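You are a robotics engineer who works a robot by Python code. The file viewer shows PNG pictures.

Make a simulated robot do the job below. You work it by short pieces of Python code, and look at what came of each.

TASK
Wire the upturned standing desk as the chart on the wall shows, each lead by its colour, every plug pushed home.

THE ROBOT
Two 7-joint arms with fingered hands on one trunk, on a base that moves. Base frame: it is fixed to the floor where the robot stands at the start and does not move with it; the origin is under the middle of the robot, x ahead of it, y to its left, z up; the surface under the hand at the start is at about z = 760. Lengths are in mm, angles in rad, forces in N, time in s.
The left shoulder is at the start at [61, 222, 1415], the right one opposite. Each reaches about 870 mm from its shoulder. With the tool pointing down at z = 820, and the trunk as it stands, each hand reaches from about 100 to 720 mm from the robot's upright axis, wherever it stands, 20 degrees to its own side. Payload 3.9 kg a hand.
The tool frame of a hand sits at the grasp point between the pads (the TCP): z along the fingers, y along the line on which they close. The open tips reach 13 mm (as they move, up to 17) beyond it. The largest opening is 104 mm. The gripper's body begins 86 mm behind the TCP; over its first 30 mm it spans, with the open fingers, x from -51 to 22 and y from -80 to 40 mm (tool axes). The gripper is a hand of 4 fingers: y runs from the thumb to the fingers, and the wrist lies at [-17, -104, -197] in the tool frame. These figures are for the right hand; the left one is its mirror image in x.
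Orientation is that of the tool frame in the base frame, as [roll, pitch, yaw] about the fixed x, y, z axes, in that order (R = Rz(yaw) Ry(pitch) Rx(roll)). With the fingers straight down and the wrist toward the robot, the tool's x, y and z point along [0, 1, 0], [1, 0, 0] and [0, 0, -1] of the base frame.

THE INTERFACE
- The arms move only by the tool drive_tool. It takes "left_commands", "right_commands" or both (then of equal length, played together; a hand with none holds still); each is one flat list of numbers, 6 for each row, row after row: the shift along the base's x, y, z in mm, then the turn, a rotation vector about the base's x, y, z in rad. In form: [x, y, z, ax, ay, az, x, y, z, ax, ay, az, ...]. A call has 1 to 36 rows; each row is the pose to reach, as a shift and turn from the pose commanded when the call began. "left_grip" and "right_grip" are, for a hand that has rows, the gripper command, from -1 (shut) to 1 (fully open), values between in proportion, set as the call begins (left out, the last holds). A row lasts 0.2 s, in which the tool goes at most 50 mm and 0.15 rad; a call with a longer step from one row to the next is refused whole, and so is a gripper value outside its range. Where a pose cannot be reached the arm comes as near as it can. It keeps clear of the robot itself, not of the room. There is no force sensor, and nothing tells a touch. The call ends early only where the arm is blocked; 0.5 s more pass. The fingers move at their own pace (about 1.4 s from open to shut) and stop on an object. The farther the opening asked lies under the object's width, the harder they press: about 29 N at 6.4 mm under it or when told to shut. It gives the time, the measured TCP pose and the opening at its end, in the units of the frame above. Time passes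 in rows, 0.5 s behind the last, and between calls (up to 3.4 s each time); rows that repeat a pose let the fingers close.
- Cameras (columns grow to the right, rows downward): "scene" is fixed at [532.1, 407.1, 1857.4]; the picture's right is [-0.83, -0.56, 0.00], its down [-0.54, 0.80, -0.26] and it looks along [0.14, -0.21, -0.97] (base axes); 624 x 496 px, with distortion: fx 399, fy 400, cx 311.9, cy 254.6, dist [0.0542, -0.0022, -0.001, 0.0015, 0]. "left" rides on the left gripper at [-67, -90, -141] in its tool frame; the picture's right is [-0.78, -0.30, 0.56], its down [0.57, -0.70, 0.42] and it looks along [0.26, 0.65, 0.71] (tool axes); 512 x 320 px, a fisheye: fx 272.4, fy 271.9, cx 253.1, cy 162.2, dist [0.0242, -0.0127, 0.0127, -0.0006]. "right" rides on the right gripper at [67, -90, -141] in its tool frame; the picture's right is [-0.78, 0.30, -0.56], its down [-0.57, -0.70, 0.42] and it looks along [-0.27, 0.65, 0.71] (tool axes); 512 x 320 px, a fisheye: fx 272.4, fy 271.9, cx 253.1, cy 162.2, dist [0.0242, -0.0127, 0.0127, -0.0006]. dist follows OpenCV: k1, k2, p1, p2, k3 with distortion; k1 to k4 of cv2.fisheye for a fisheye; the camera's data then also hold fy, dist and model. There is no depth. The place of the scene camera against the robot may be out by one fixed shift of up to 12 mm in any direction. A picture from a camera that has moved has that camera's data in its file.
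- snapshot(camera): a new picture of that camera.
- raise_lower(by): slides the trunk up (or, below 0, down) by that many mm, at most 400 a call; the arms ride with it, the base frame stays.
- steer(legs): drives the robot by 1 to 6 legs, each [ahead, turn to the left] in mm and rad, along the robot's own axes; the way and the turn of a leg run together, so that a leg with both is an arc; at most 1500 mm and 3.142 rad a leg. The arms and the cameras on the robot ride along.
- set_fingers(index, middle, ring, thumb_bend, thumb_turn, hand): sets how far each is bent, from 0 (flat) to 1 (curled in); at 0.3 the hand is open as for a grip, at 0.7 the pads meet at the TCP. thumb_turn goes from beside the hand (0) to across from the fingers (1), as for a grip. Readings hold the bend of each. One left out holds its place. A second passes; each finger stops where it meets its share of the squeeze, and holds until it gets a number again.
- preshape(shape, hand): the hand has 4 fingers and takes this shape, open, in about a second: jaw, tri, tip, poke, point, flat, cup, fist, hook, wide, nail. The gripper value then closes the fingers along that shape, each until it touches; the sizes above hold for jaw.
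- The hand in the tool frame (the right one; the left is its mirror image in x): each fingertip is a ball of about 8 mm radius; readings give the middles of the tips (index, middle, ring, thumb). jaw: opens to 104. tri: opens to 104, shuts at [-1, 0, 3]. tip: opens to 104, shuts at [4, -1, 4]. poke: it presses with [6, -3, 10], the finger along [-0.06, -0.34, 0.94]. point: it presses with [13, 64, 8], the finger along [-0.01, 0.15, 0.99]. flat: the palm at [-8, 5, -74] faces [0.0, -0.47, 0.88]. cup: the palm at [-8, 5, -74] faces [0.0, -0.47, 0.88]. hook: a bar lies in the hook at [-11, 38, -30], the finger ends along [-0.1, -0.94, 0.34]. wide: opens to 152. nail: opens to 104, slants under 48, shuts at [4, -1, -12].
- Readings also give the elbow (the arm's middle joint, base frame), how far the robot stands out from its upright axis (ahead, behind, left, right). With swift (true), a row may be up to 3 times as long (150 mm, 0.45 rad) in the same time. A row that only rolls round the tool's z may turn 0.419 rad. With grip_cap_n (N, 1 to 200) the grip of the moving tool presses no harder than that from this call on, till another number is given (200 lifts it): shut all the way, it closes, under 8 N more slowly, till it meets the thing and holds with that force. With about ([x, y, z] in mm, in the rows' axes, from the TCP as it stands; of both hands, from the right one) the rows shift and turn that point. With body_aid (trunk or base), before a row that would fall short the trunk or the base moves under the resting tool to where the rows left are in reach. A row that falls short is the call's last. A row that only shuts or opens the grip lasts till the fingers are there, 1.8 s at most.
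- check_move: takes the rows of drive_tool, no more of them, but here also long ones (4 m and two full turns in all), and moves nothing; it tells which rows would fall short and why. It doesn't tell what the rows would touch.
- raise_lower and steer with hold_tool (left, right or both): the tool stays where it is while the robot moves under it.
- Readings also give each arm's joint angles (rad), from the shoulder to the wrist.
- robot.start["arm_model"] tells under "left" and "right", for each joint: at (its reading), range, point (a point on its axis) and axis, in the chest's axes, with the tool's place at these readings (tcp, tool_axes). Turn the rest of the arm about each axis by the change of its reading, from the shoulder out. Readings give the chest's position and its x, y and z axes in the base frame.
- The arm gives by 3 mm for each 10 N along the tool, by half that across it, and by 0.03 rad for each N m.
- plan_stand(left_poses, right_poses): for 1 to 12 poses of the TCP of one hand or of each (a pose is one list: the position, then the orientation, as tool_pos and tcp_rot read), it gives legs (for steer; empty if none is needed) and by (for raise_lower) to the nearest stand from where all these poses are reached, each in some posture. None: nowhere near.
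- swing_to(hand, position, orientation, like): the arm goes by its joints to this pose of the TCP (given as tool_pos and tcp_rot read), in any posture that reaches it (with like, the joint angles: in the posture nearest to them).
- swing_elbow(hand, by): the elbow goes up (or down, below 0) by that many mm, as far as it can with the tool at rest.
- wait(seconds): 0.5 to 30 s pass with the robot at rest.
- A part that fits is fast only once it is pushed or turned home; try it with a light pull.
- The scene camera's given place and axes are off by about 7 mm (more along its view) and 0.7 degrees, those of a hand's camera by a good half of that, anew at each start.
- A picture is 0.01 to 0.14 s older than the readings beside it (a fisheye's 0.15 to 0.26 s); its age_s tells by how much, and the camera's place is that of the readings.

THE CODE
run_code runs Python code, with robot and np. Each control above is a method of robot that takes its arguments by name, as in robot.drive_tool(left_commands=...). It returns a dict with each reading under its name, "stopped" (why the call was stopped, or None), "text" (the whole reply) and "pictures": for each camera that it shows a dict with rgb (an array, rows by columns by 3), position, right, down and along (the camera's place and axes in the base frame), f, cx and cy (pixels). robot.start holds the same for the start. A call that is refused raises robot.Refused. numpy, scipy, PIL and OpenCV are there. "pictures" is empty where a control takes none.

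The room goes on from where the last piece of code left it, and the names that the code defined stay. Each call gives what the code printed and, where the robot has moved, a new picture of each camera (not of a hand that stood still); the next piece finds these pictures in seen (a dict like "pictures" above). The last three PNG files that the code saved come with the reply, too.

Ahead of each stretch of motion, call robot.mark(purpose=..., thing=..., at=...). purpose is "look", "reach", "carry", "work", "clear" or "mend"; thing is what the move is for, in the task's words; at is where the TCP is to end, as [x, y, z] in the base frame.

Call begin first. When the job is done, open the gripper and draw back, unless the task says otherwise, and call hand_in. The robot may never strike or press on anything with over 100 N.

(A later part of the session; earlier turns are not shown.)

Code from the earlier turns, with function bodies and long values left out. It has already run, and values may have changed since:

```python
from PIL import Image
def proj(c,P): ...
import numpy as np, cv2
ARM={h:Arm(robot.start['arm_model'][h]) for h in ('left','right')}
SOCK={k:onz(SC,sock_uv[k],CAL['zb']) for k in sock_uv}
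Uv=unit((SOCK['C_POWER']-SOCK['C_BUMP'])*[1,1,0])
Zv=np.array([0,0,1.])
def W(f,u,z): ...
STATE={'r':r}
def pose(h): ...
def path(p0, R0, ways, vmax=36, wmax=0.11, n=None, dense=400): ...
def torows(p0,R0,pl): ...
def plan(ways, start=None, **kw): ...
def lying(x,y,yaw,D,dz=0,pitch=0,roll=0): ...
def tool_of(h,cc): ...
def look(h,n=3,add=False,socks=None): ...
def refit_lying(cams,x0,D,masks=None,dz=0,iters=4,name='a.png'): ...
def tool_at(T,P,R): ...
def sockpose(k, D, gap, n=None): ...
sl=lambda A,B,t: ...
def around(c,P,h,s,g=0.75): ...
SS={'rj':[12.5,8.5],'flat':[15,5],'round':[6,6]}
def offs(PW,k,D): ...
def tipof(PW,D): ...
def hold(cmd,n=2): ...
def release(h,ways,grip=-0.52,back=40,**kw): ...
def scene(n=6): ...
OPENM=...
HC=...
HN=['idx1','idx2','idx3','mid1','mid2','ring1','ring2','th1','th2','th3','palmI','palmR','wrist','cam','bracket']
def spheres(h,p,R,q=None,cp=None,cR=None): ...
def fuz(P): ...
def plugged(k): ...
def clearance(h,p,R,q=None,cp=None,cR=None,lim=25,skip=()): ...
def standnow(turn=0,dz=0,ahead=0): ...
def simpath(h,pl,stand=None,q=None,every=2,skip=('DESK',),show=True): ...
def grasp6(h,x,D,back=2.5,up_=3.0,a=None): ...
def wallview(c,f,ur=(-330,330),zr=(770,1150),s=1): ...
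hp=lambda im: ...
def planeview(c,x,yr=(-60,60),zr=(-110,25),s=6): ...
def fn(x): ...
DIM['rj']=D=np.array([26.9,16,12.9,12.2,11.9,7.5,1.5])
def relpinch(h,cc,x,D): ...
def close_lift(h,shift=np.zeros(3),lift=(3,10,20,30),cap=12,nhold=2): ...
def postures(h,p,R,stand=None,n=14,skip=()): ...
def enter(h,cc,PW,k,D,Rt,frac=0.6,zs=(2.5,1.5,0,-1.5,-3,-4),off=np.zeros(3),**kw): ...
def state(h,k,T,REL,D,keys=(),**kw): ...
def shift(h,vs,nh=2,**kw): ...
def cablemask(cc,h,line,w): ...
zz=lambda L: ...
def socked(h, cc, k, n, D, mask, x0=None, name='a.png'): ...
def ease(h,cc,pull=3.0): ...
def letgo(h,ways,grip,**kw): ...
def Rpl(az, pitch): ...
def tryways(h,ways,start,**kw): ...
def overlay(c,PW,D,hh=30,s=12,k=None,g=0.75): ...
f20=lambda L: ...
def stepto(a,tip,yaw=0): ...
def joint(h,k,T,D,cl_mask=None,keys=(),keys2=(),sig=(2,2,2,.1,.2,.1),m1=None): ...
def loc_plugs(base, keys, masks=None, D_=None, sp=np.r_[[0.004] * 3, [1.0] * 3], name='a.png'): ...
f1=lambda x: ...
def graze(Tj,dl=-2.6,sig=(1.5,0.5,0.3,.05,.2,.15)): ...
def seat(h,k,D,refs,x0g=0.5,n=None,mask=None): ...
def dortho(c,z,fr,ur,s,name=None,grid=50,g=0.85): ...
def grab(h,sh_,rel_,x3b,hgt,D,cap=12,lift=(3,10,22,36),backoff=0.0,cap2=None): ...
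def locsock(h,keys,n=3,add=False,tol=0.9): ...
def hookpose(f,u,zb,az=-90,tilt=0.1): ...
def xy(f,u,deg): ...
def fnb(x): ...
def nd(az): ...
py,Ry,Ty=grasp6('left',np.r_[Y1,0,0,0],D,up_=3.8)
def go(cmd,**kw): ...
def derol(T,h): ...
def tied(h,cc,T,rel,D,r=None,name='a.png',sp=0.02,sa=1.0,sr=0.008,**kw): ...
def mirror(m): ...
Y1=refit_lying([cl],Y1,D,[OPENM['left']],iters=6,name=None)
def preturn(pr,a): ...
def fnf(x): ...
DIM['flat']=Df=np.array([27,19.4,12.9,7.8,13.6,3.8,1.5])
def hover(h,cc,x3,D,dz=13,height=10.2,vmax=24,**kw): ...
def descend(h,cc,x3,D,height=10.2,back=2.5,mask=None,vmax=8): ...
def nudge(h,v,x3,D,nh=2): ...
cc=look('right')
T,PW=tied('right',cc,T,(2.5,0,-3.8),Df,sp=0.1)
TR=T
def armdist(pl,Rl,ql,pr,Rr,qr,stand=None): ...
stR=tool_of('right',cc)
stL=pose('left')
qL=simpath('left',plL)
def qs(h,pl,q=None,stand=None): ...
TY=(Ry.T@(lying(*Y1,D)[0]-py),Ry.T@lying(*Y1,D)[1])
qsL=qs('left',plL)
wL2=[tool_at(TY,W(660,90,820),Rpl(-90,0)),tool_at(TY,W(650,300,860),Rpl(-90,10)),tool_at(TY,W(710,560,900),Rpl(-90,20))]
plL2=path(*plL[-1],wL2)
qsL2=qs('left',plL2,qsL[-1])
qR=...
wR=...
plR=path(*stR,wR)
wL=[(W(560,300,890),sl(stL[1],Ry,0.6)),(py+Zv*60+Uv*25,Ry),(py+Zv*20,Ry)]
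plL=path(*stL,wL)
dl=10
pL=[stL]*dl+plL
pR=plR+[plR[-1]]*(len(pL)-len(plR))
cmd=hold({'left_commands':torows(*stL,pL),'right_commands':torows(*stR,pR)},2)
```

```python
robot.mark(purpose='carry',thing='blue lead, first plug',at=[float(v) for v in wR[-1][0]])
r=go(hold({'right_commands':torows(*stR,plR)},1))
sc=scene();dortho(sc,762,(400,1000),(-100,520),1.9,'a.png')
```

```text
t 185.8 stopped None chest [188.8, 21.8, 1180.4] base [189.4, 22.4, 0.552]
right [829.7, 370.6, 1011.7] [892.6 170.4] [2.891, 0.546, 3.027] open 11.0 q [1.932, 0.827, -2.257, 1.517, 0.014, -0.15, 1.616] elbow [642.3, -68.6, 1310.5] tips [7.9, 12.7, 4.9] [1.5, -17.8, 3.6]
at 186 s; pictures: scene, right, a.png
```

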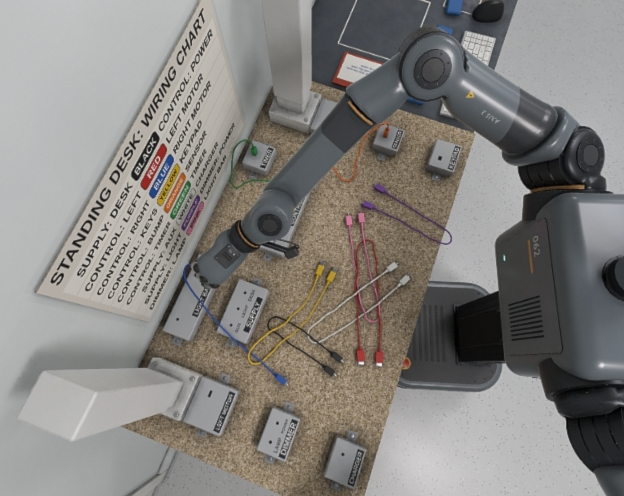

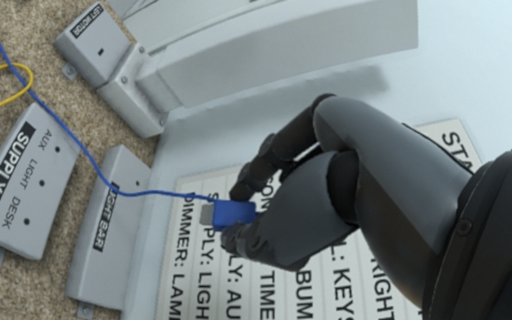

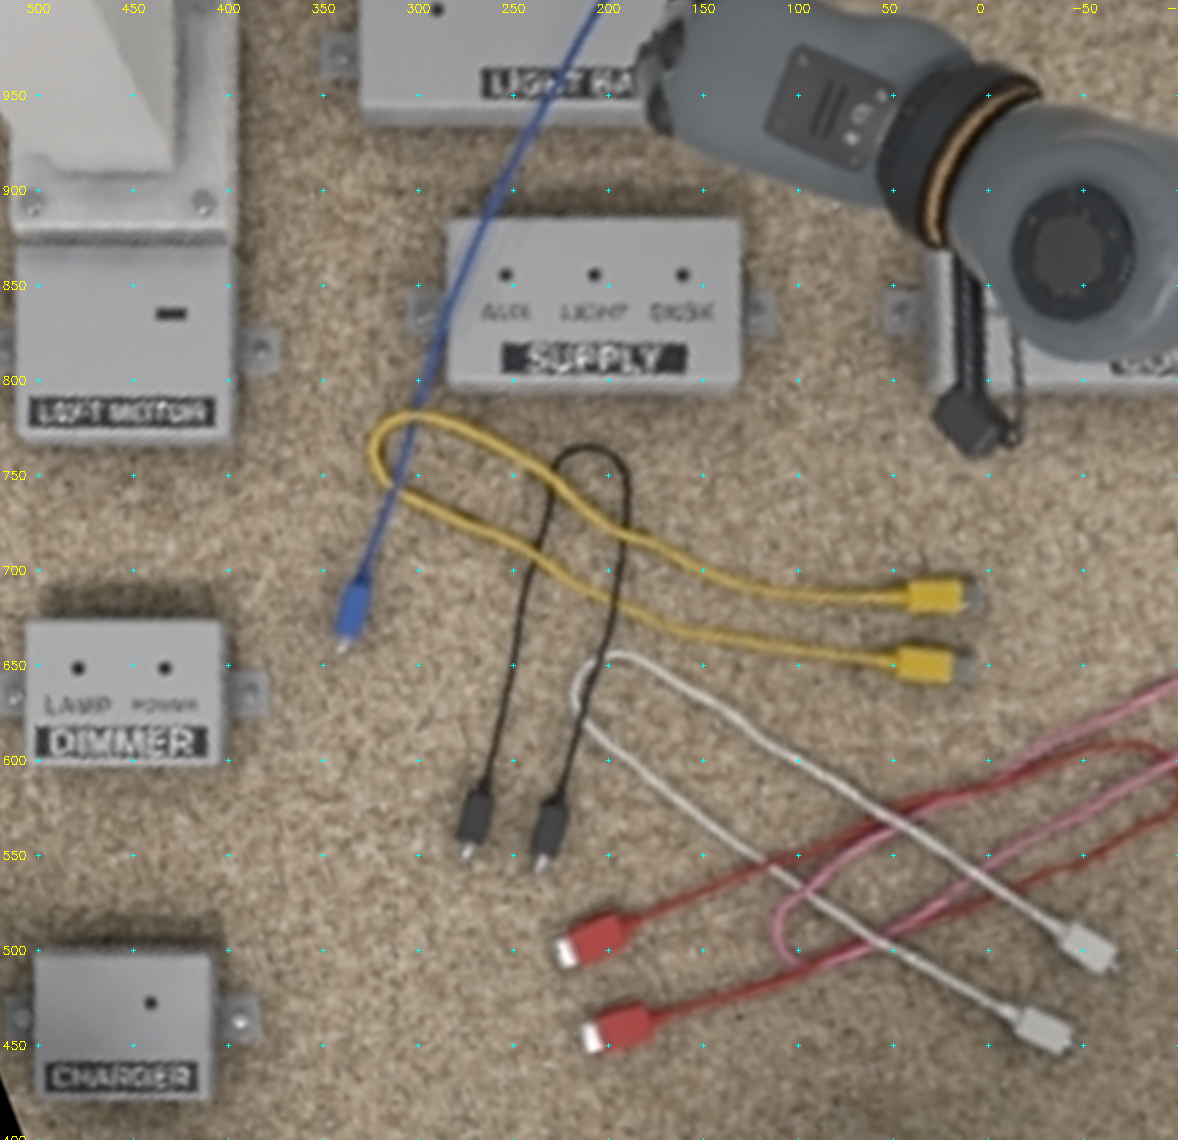

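```python
Y1=refit_lying([sc],Y1,D,name=None)
py,Ry,TY=grasp6('left',np.r_[Y1,0,0,0],D,up_=10.2-D[2]/2)
stL=pose('left')
wL=[(W(560,300,890),sl(stL[1],Ry,0.6)),(py+Zv*55+Uv*25,Ry),(py+Zv*14,Ry)]
plL=path(*stL,wL);qa=qs('left',plL);qb=np.array(STATE['r']['right_joint angles'])
print(min(armdist(*a,q,*pose('right'),qb) for a,q in zip(plL,qa)))
robot.mark(purpose='reach',thing='yellow lead, first plug',at=[float(v) for v in py])
r=go(hold({'left_commands':torows(*stL,plL)},2))
cl=look('left');y3=refit_lying([cl],Y1,D,[OPENM['left']]);relpinch('left',cl,np.r_[y3,0,0,0],D)
```

```text
plug [660.59 186.24  -1.33] [0.18 0.2  0.02]
(102, 'cam', 'cam')
t 190.3 stopped None chest [188.8, 20.9, 1179.2] base [189.4, 22.4, 0.552]
left [657.7, 191.5, 786.3] [684.1  35.5] [-3.006, 0.594, 2.093] open 23.6 q [0.421, 0.442, -1.035, 1.819, 0.281, -0.908, 1.384] elbow [201.6, 399.5, 938.3] tips [-8.5, 17.9, 3.5] [0.3, -20.1, 3.2]
left matches 327 med 0.09 d [-0.0002  0.0013 -0.0008 -1.0353 -0.5439  1.1121]
plug [660.68 185.94  -1.32] [0.06 0.04 0.  ]
pinch rel plug [-1.23 -0.37 19.11] height 25.56 ball line [ 0.011  1.    -0.   ]
at 190 s; pictures: scene, left, a.png
```

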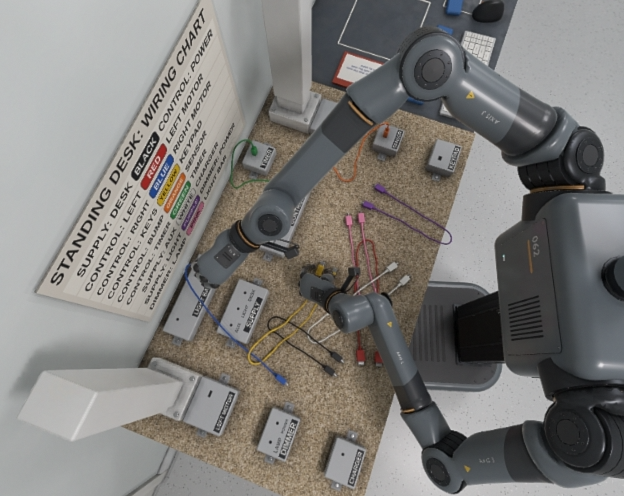

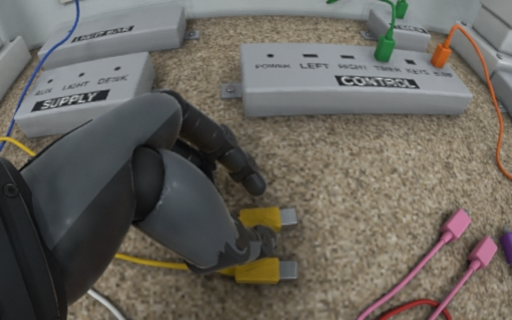

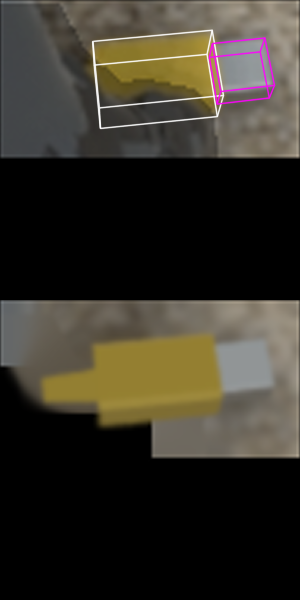

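```python
cl,y3b,TL,shL,relL=descend('left',cl,y3,D)
```

```text
t 191.6 stopped None chest [188.4, 20.9, 1179.3] base [189.4, 22.4, 0.552]
left [659.1, 194.8, 771.2] [686.2  38.4] [-3.006, 0.598, 2.102] open 23.8 q [0.405, 0.431, -1.038, 1.778, 0.264, -0.871, 1.382] elbow [200.0, 395.4, 935.2] tips [-8.5, 17.9, 3.5] [-1.3, -20.1, 2.2]
left matches 303 med 0.09 d [-0.0003  0.0019  0.0002 -0.2271 -0.0265  1.1066]
plug [660.8  186.    -1.32] [0.06 0.04 0.  ]
pinch rel plug [-3.3   0.46  4.74] height 11.19 ball line [-0.004  1.     0.001]
at 192 s; pictures: scene, left, a.png, b.png
```

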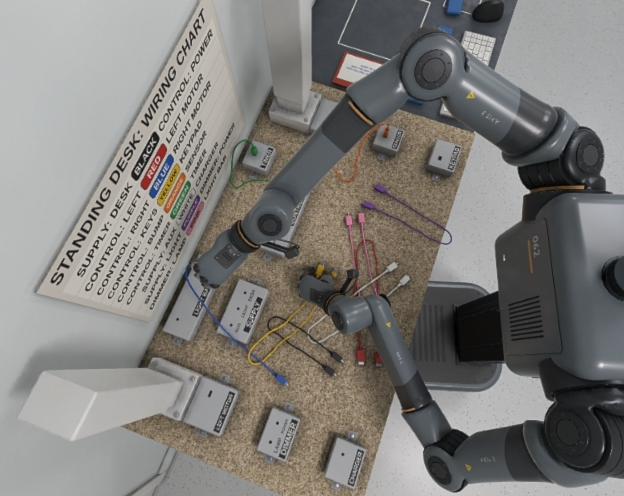

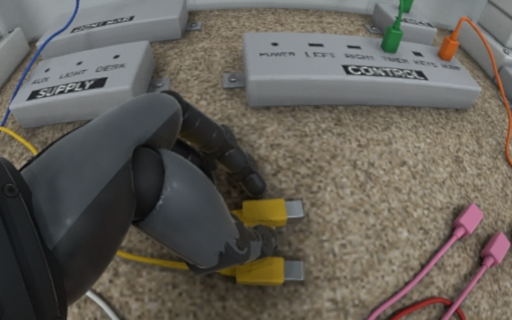

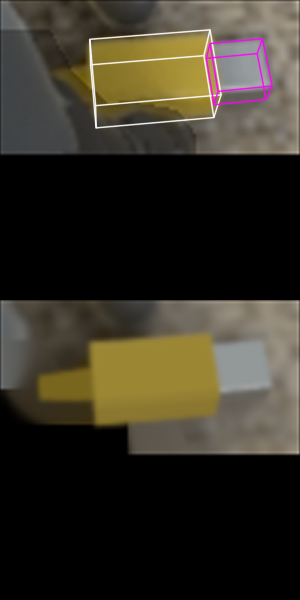

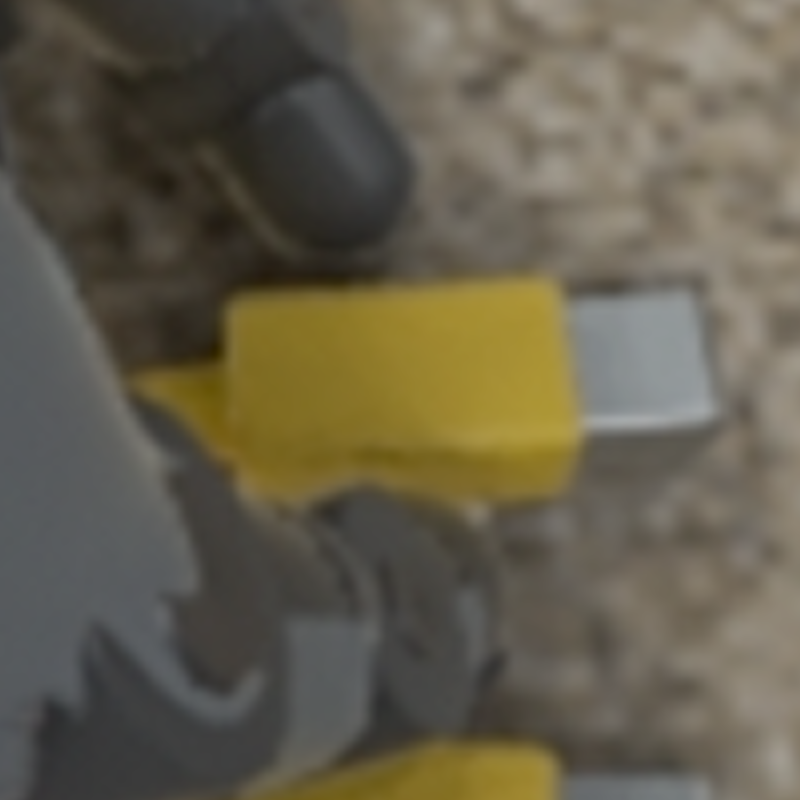

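```python
robot.mark(purpose='carry',thing='yellow lead, first plug',at=[float(v) for v in pose('left')[0]+Zv*36])
r=grab('left',shL,relL,y3b,10.1,D,cap=14)
cl=look('left');TL,PW=tied('left',cl,TL,(2.8,0,-3.8),D,sp=0.1)
print(np.round(fuz(PW[0]),1),np.round(fuz(PW[1].T),3))
Image.fromarray(around(cl,PW[0],60,7)).save('b.png')
```

```text
t 193.7 stopped None chest [187.7, 22.8, 1178.9] base [189.4, 22.4, 0.552]
left [656.4, 194.0, 805.9] [683.4  38.2] [-3.004, 0.595, 2.103] open 11.1 q [0.429, 0.454, -1.018, 1.871, 0.293, -0.958, 1.393] elbow [200.8, 401.5, 942.9] tips [-8.0, 11.1, 3.3] [0.4, -15.2, 3.2]
left matches 347 med 0.08 d [ 0.001   0.0021 -0.0006 -0.2591  0.1294  1.5157]
in hand change [ 0.328  0.164 -0.103  0.     0.009 -0.085] sd [0.066 0.096 0.163 0.007 0.01  0.006] rms [12.6]
rel [ 3.14  0.43 -3.87]
[683.4  29.2 800.2] [[-0.069 -0.998 -0.01 ]
 [ 0.998 -0.069  0.   ]
 [-0.001 -0.01   1.   ]]
at 194 s; pictures: scene, left, a.png, b.png
```

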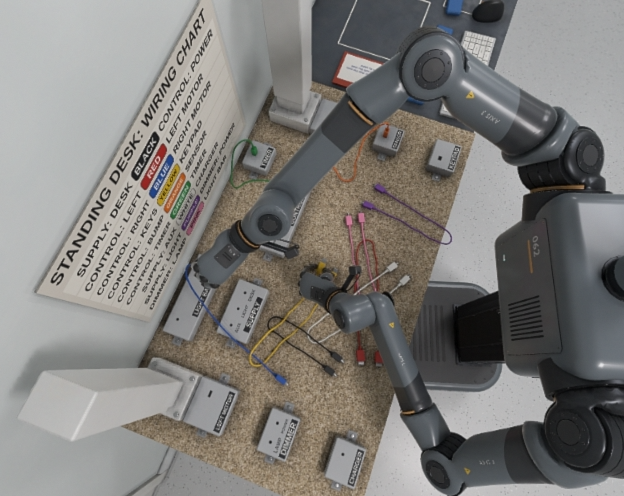

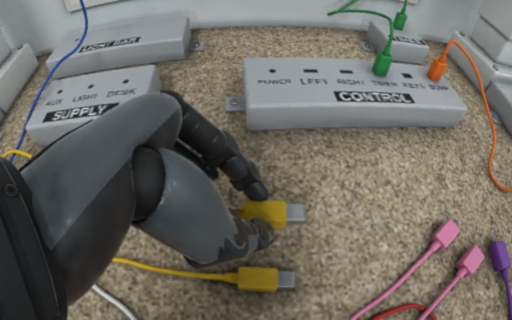

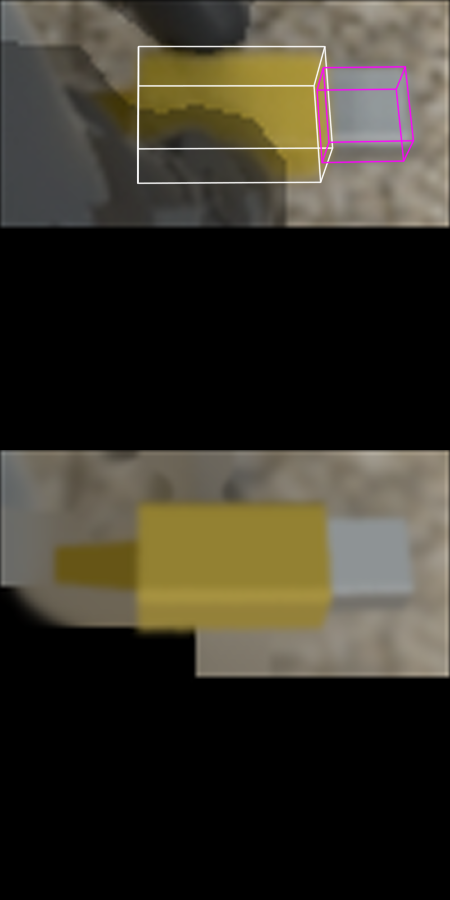

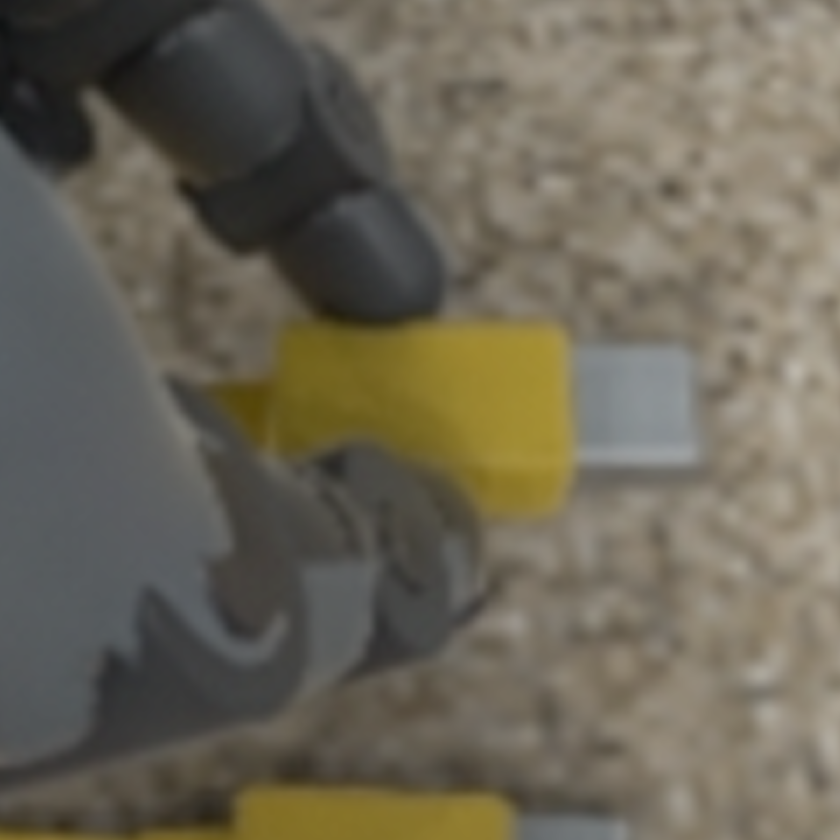

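```python
stL=tool_of('left',cl);qb=np.array(STATE['r']['right_joint angles'])
for azf,ptf in ((-180,15),(-160,15),(-180,40)):
    wL2=[tool_at(TL,W(640,110,860),Rpl(-105,0)),tool_at(TL,W(590,310,915),Rpl((azf-90)/2-5,ptf/2)),tool_at(TL,W(620,530,930),Rpl(azf,ptf))]
    plL2=path(*stL,wL2);qa=qs('left',plL2)
    print(azf,ptf,min(armdist(*a,q,*pose('right'),qb) for a,q in zip(plL2,qa)),tryways('left',wL2,stL))
    simpath('left',plL2,every=4)
```

```text
-180 15 (117, 'cam', 'cam') (19, 'left hand would fall short: row 18, 19 (row 18: joint 6 at its end (1 is at the shoulder); short by 5.0 mm and 0.017 rad; no clear posture reaches the last pose from here; it does with the base 100.0 mm ahead and 0.0 to the left; ')
0 [678.  48. 814.] [ 0.43  0.5  -1.    1.92  0.35 -0.96  1.36] e 0 elb [287. 358. 946.] {}
4 [630. 151. 878.] [ 0.47  0.95 -0.81  2.18  0.99 -0.89  0.92] e 0 elb [ 248.  457. 1030.] {}
8 [597. 275. 914.] [ 0.52  1.23 -0.6   2.05  1.76 -1.03  0.09] e 0 elb [ 220.  494. 1105.] {}
12 [604. 400. 930.] [ 0.7   1.13 -0.55  1.54  1.98 -1.5  -0.59] e 0 elb [ 266.  488. 1108.] {}
16 [624. 518. 936.] [ 1.14  0.85 -0.73  0.65  1.82 -1.93 -1.34] e 0 elb [ 384.  439. 1147.] {}
17 [627. 530. 936.] [ 1.25  0.74 -0.73  0.36  1.69 -1.98 -1.52] e 5 elb [ 417.  410. 1163.] {}
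-160 15 (117, 'cam', 'cam') (18, 'every row is in reach')
0 [678.  48. 814.] [ 0.43  0.5  -1.    1.92  0.35 -0.96  1.36] e 0 elb [287. 359. 947.] {}
4 [628. 156. 880.] [ 0.46  0.97 -0.8   2.2   0.98 -0.89  0.94] e 0 elb [ 243.  459. 1031.] {}
8 [595. 286. 916.] [ 0.45  1.29 -0.56  2.1   1.7  -0.95  0.2 ] e 0 elb [ 202.  497. 1112.] {}
12 [607. 424. 932.] [ 0.62  1.19 -0.48  1.57  1.96 -1.4  -0.49] e 0 elb [ 244.  493. 1111.] {}
16 [627. 532. 936.] [ 1.    0.97 -0.61  0.83  1.85 -1.77 -1.06] e 0 elb [ 343.  463. 1134.] {}
-180 40 (117, 'cam', 'cam') (20, 'every row is in reach')
0 [678.  48. 814.] [ 0.43  0.5  -1.    1.92  0.35 -0.96  1.36] e 0 elb [287. 358. 946.] {}
4 [631. 149. 878.] [ 0.47  0.94 -0.82  2.2   0.92 -0.9   0.95] e 0 elb [ 247.  455. 1027.] {}
8 [597. 267. 914.] [ 0.49  1.3  -0.63  2.19  1.55 -0.89  0.2 ] e 0 elb [ 206.  498. 1117.] {}
12 [600. 381. 930.] [ 0.49  1.32 -0.47  1.89  1.91 -1.13 -0.58] e 0 elb [ 204.  501. 1128.] {}
16 [617. 496. 938.] [ 0.66  1.17 -0.43  1.39  1.98 -1.52 -1.26] e 0 elb [ 253.  492. 1116.] {}
18 [624. 530. 939.] [ 0.77  1.11 -0.46  1.18  1.95 -1.63 -1.47] e 0 elb [ 281.  487. 1119.] {}
at 194 s; pictures: scene
```

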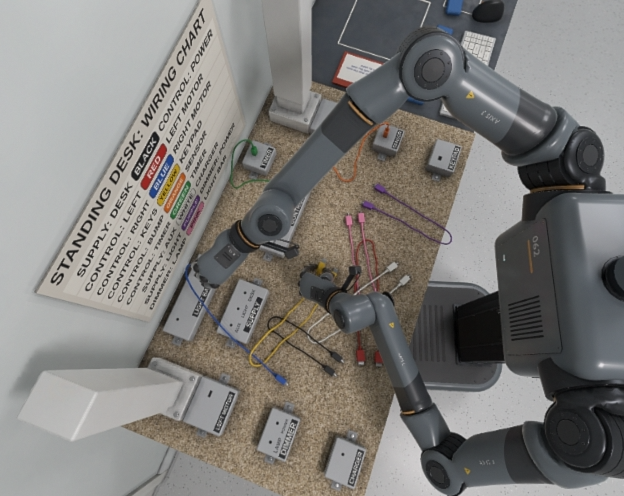

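```python
wL2=[tool_at(TL,W(640,110,860),Rpl(-105,0)),tool_at(TL,W(585,305,915),Rpl(-135,8)),tool_at(TL,W(600,515,920),Rpl(-165,15))]
robot.mark(purpose='carry',thing='yellow lead, first plug',at=[float(v) for v in wL2[-1][0]])
r=go(hold(plan({'left':wL2},start={'left':stL}),1))
sc=scene();dortho(sc,762,(400,1000),(-100,620),1.7,'a.png')
```

```text
t 198.0 stopped None chest [187.5, 22.9, 1179.0] base [189.4, 22.3, 0.552]
left [474.6, 641.7, 924.4] [609.2 515.7] [-3.105, 0.364, 0.818] open 11.4 q [0.902, 1.0, -0.565, 0.976, 1.866, -1.778, -1.063] elbow [206.7, 530.9, 1121.0] tips [-8.0, 11.1, 3.3] [-0.5, -16.1, 2.4]
at 198 s; pictures: scene, left, a.png
```

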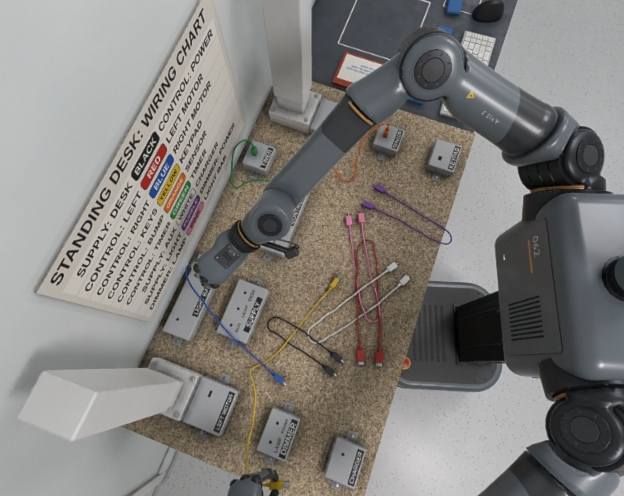

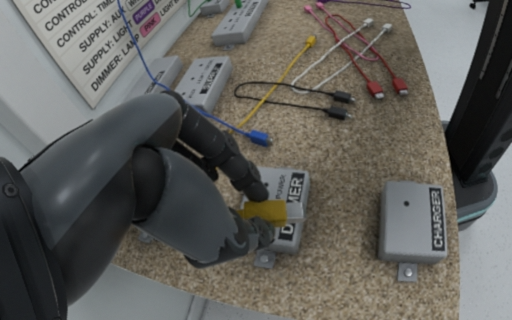

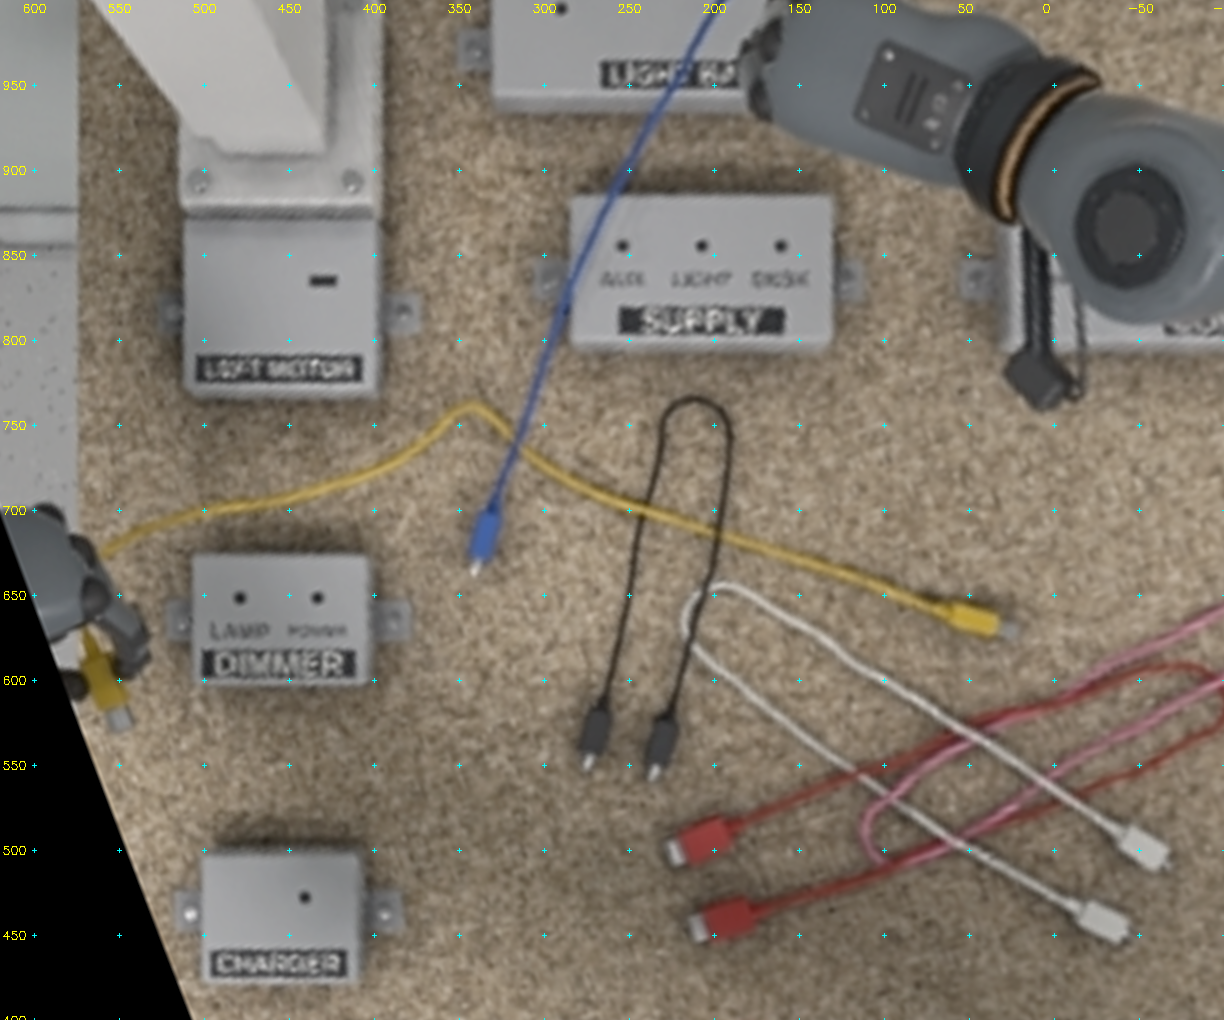

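```python
cc=look('right');TR,PW=tied('right',cc,TR,(1.7,-0.5,-3.8),Df,sp=0.1)
print(np.round(fuz(PW[0]),1),np.round(fuz(PW[1].T),3))
k='C_RIGHT';stR=tool_of('right',cc)
pg,Rg=tool_at(TR,*sockpose(k,Df,7))
wR=[tool_at(TR,W(860,30,930),Rpl(180,84)),(pg+Zv*25+Uv*5,Rg),(pg,Rg)]
plR=path(*stR,wR,vmax=30);q=simpath('right',plR,every=3)
print(tryways('right',wR,stR))
ph,Rh=tool_at(TR,*sockpose(k,Df,-Df[3]));print(clearance('right',ph,Rh,lim=30));postures('right',ph,Rh)
print(list(zip(HN,HC)))
```

```text
right matches 116 med 0.1 d [-0.0008  0.0022 -0.0003  0.6712  0.1166  0.9841]
in hand change [-0.295 -0.294  0.09  -0.001 -0.081 -0.026] sd [0.082 0.1   0.164 0.008 0.017 0.008] rms [14.9]
rel [ 1.12 -0.76 -3.81]
[ 894.5  171.1 1003.5] [[-0.45   0.03  -0.892]
 [-0.015 -1.    -0.026]
 [-0.893  0.001  0.451]]
0 [ 890.  160. 1008.] [ 1.89  0.88 -2.21  1.58  0.03 -0.21  1.52] e 0 elb [ 611. -227. 1307.] {}
3 [870.  88. 973.] [ 1.62  1.14 -2.03  1.8  -0.29 -0.44  1.39] e 0 elb [ 604. -310. 1256.] {}
6 [853.  16. 930.] [ 1.29  1.31 -1.85  1.87 -0.73 -0.54  1.45] e 0 elb [ 577. -371. 1206.] {}
9 [844. -55. 885.] [ 1.03  1.42 -1.72  1.81 -1.15 -0.55  1.7 ] e 0 elb [ 545. -408. 1183.] {}
12 [843. -80. 831.] [ 0.89  1.35 -1.67  1.68 -1.36 -0.62  1.84] e 0 elb [ 543. -407. 1152.] {'CONTROL': ('th1', 21), 'P_C_TIMER': ('th1', 8), 'Q_C_TIMER': ('th2', 11)}
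(12, 'every row is in reach')
{'CONTROL': ('th1', 7), 'DESK': ('cam', 24), 'P_C_TIMER': ('th2', 5), 'Q_C_TIMER': ('th2', 11)}
[-0.11, -0.04, 0.14, 1.93, 0.84, -0.73, -1.89] [319.0, -205.0, 889.0] {'CONTROL': ('th1', 7), 'DESK': ('cam', 24), 'P_C_TIMER': ('th2', 5), 'Q_C_TIMER': ('th2', 11)}
[-0.14, 0.55, -0.28, 1.89, 0.53, -0.25, -1.08] [357.0, -350.0, 927.0] {'CONTROL': ('th1', 7), 'DESK': ('cam', 24), 'P_C_TIMER': ('th2', 5), 'Q_C_TIMER': ('th2', 11)}
[-0.13, 0.57, -0.3, 1.88, 0.47, -0.22, -1.0] [360.0, -355.0, 930.0] {'CONTROL': ('th1', 7), 'DESK': ('cam', 24), 'P_C_TIMER': ('th2', 5), 'Q_C_TIMER': ('th2', 11)}
[-0.13, 0.59, -0.32, 1.87, 0.42, -0.2, -0.94] [363.0, -359.0, 932.0] {'CONTROL': ('th1', 7), 'DESK': ('cam', 24), 'P_C_TIMER': ('th2', 5), 'Q_C_TIMER': ('th2', 11)}
[-0.09, 0.69, -0.41, 1.74, -0.26, -0.05, -0.17] [380.0, -378.0, 948.0] {'CONTROL': ('th1', 7), 'DESK': ('cam', 24), 'P_C_TIMER': ('th2', 5), 'Q_C_TIMER': ('th2', 11)}
[-0.1, 0.69, -0.41, 1.75, -0.21, -0.06, -0.22] [379.0, -377.0, 948.0] {'CONTROL': ('th1', 7), 'DESK': ('cam', 24), 'P_C_TIMER': ('th2', 5), 'Q_C_TIMER': ('th2', 11)}
[0.21, 1.14, -0.75, 1.62, -1.81, -0.23, 1.87] [469.0, -428.0, 1050.0] {'CONTROL': ('th1', 7), 'DESK': ('cam', 24), 'P_C_TIMER': ('th2', 5), 'Q_C_TIMER': ('th2', 11)}
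[-0.1, 0.64, -0.29, 1.61, -1.1, 0.13, 0.63] [376.0, -367.0, 940.0] {'CONTROL': ('th1', 7), 'DESK': ('cam', 24), 'P_C_TIMER': ('th2', 5), 'Q_C_TIMER': ('th2', 11)}
[-0.09, 0.69, -0.38, 1.66, -0.75, 0.04, 0.32] [382.0, -377.0, 948.0] {'CONTROL': ('th1', 7), 'DESK': ('cam', 24), 'P_C_TIMER': ('th2', 5), 'Q_C_TIMER': ('th2', 11)}
[-0.09, 0.7, -0.39, 1.68, -0.63, 0.02, 0.2] [382.0, -378.0, 949.0] {'CONTROL': ('th1', 7), 'DESK': ('cam', 24), 'P_C_TIMER': ('th2', 5), 'Q_C_TIMER': ('th2', 11)}
[('idx1', ((7.5, 15, 3.7), (9, 27, -10), 8.5)), ('idx2', ((9, 27, -10), (12, 36, -35), 9.5)), ('idx3', ((12, 36, -35), (14, 30, -78), 11)), ('mid1', ((-11, 32, -28), (-10, 30, -78), 10)), ('mid2', ((-11, 32, -28), (-11, 12, -28), 9.5)), ('ring1', ((-34, 30, -34), (-34, 28, -78), 10)), ('ring2', ((-34, 30, -34), (-33, 8, -35), 9.5)), ('th1', ((0.3, -15.7, 3), (0, -25, -17), 9)), ('th2', ((0, -25, -17), (0, -33, -51), 12)), ('th3', ((0, -33, -51), (0, -40, -100), 22)), ('palmI', ((8, 22, -86), (-5, -50, -130), 20)), ('palmR', ((-33, 22, -86), (-28, -50, -130), 20)), ('wrist', ((-17, -65, -145), (-17, -104, -197), 46)), ('cam', ((67, -90, -141), (70, -96, -150), 24)), ('bracket', ((67, -90, -141), (0, -71, -153), 12))]
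at 198 s; pictures: scene, a.png
```

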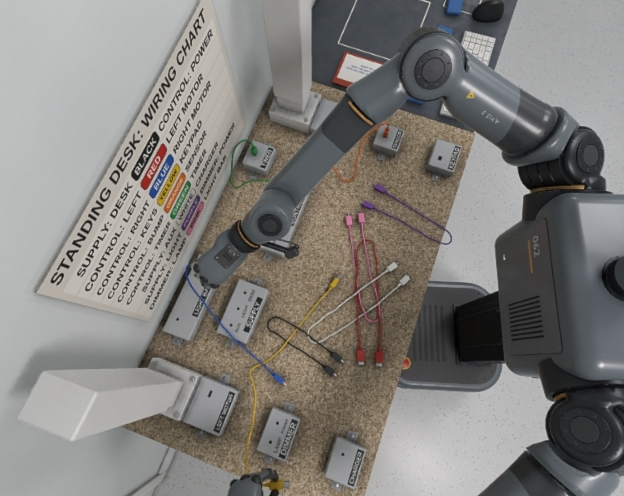

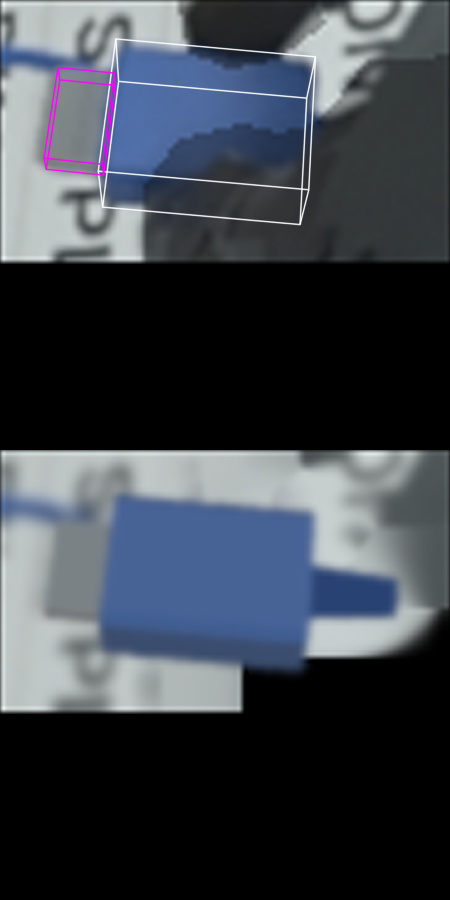

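```python
pg,Rg=tool_at(TR,*sockpose(k,Df,8))
wR=[tool_at(TR,W(860,30,925),Rpl(180,84)),(pg+Zv*25+Uv*6,Rg),(pg,Rg)]
robot.mark(purpose='carry',thing='blue lead, first plug, to CONTROL RIGHT',at=[float(v) for v in pg])
r=go(hold(plan({'right':wR},start={'right':stR},vmax=30),2));STATE['cmd']=(pg,Rg)
RELR=(1.3,-0.5,-3.8)
cc,TR,PW=state('right',k,TR,RELR,Df,keys=['C_POWER','C_LEFT','C_RIGHT'],sp=0.1)
sc=scene();dortho(sc,762,(400,1030),(-300,620),1.4,'a.png')
```

```text
t 201.2 stopped None chest [188.9, 22.1, 1181.5] base [189.4, 22.4, 0.552]
right [838.6, 114.1, 831.1] [842.4 -81.3] [2.664, 0.982, 2.878] open 12.1 q [1.223, 1.29, -2.108, 1.67, -1.25, -0.771, 1.918] elbow [646.5, -235.3, 1188.1] tips [8.4, 11.5, 4.6] [0.0, -18.8, 3.0]
{'C_POWER': ([1.48, -6.04], [8.24, 0.99], 9.5), 'C_LEFT': ([-0.66, 3.28], [-3.15, -0.1], 6.4), 'C_RIGHT': ([1.53, 6.02], [0.11, 9.63], 12.5)}
right matches 49 med 0.16 d [-0.0006  0.0006  0.0004 -1.5948  0.3904  1.3389]
lag (tool - command) [ 1.65  0.04 -2.53] [-0.     0.006  0.005]
in hand change [ 0.551 -0.876 -0.201 -0.008 -0.065 -0.006] sd [0.063 0.08  0.142 0.008 0.011 0.006] rms [7.8]
rel [ 1.6  -1.33 -4.12]
TIP [ 0.03 -0.42  5.12] [-0.071  0.004 -0.018]
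at 201 s; pictures: scene, right, b.png, a.png
```

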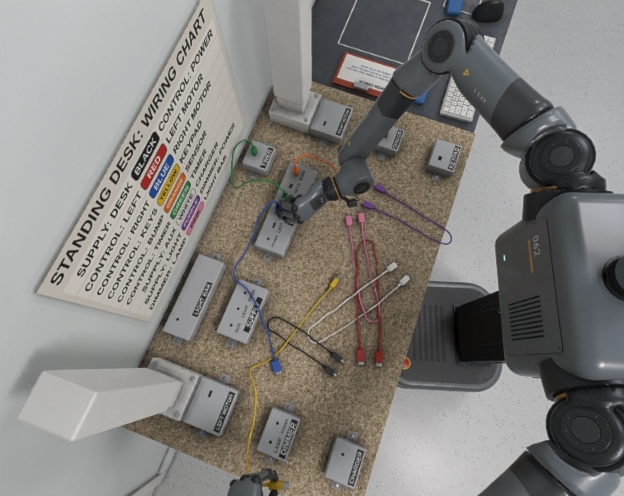

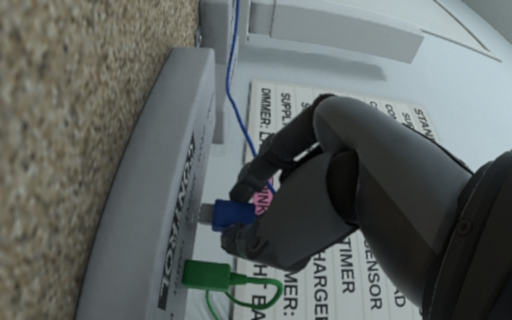

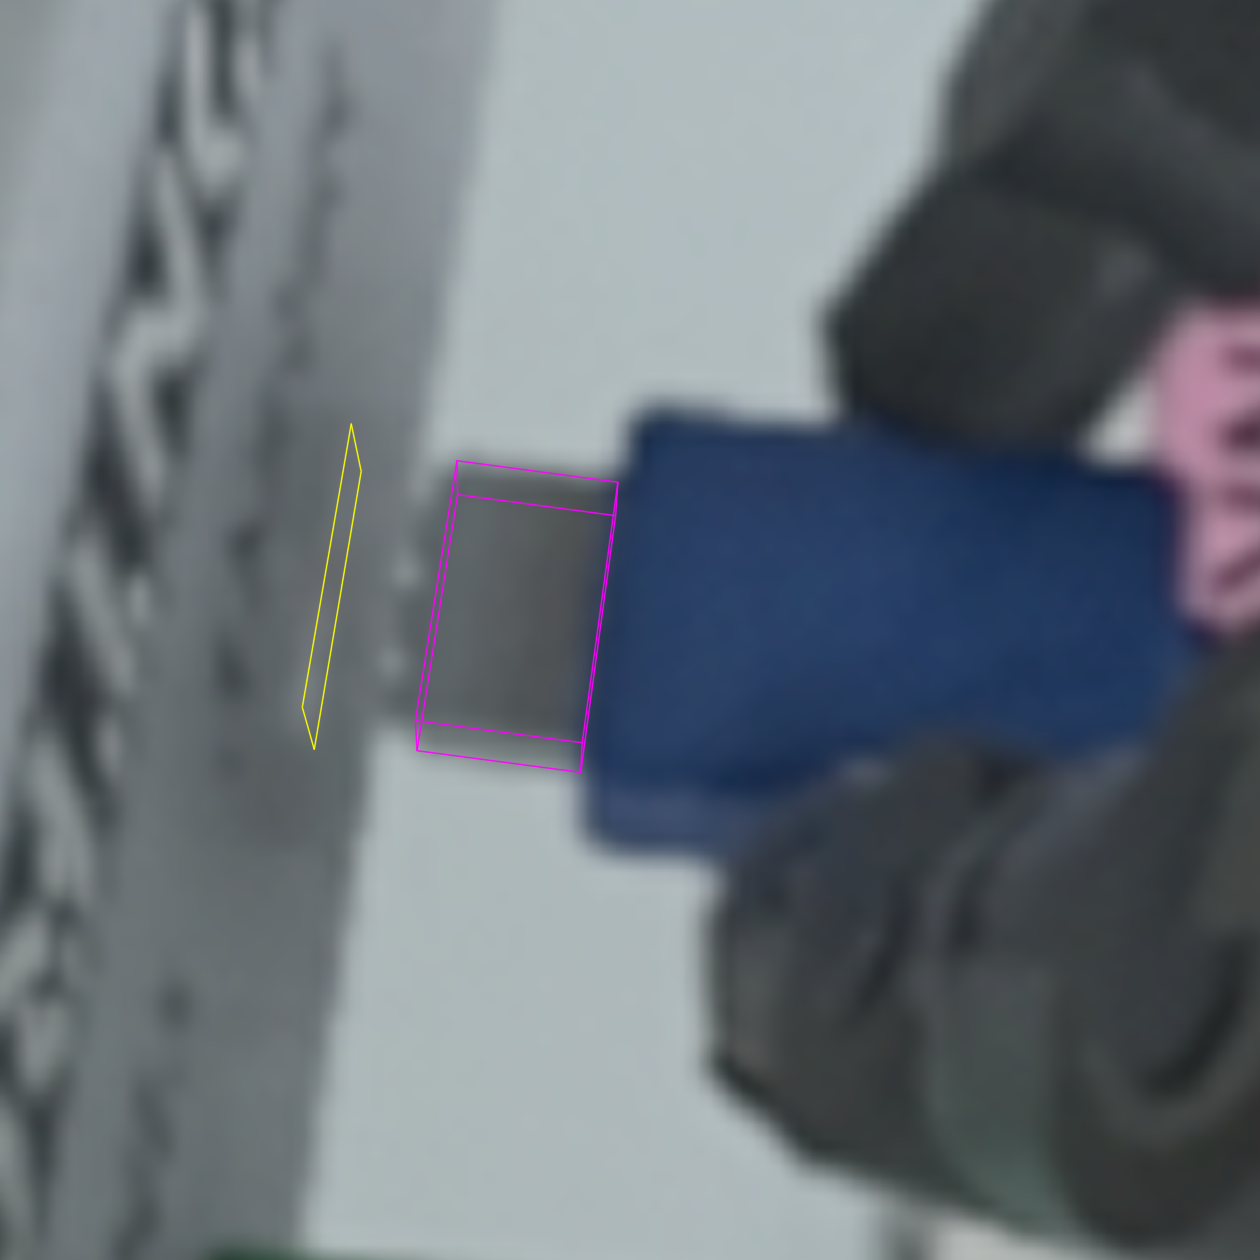

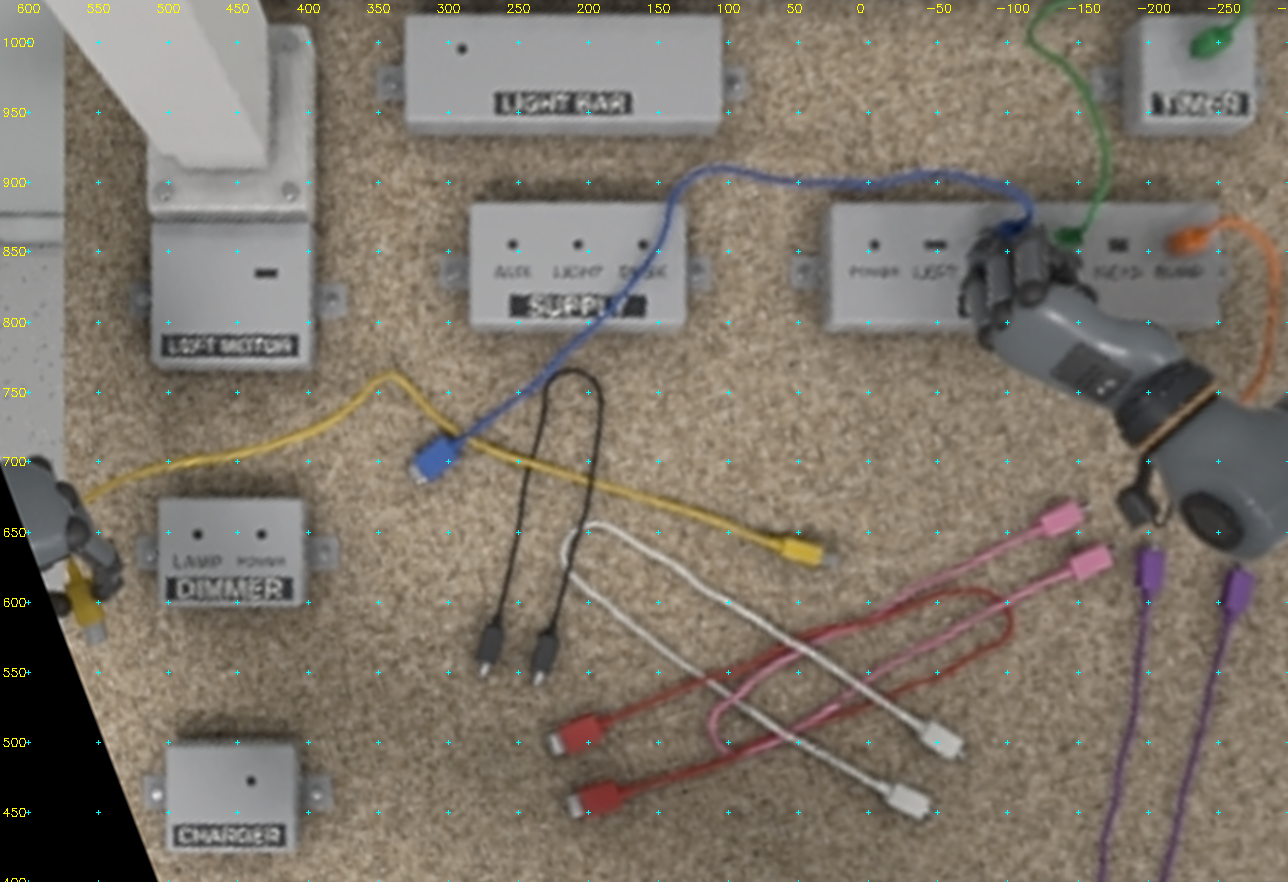

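```python
cl=look('left');print(proj(cl,PW[0]),proj(cl,SOCK[k]))
c2=loc_plugs(cc,['C_TIMER'],OPENM['right'],sp=np.r_[[0.002]*3,[0.4]*3])
for sp_ in (0.02,0.2):
    T_,PW_=tied('right',c2,TR,RELR,Df,sp=sp_,sa=2,name='a.png');print('TIP',*offs(PW_,k,Df))
print(np.round(fuz(c2['position']-SOCK[k]),1), SS, STATE['r']['right_fingertips'])
Image.fromarray(np.hstack([around(sc,PW[0],16,20),overlay(sc,PW,Df,16,20)])).save('b.png')
Image.fromarray(around(cl,PW[0],24,16)).save('c.png')
```

```text
left matches 448 med 0.06 d [-0.001   0.0043 -0.0003 -1.9784  3.1097 -1.5551]
[231.97656869   3.55805135] [235.03653218  12.00892485]
C_TIMER [-0.31 -0.02] 8.7
[-0.      0.0006 -0.0003  0.1619  0.0219  0.0198]
in hand change [ 0.35  -0.814 -0.084 -0.01  -0.01   0.006] sd [0.061 0.087 0.152 0.007 0.01  0.005] rms [7.7]
rel [ 1.6  -1.29 -3.91]
TIP [-0.39 -0.59  5.39] [-0.08  -0.002 -0.022]
in hand change [ 0.344 -0.806 -0.08  -0.011 -0.008  0.004] sd [0.068 0.081 0.144 0.007 0.012 0.006] rms [7.8]
rel [ 1.61 -1.27 -3.91]
TIP [-0.35 -0.55  5.39] [-0.078  0.001 -0.024]
[-165.2  -76.1   29.6] {'rj': [12.5, 8.5], 'flat': [15, 5], 'round': [6, 6]} [[8.4, 11.5, 4.6], [-10.5, -3.2, -57.2], [-30.4, -3.5, -65.3], [0.0, -18.8, 3.0]]
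at 201 s; pictures: a.png, b.png, c.png
```

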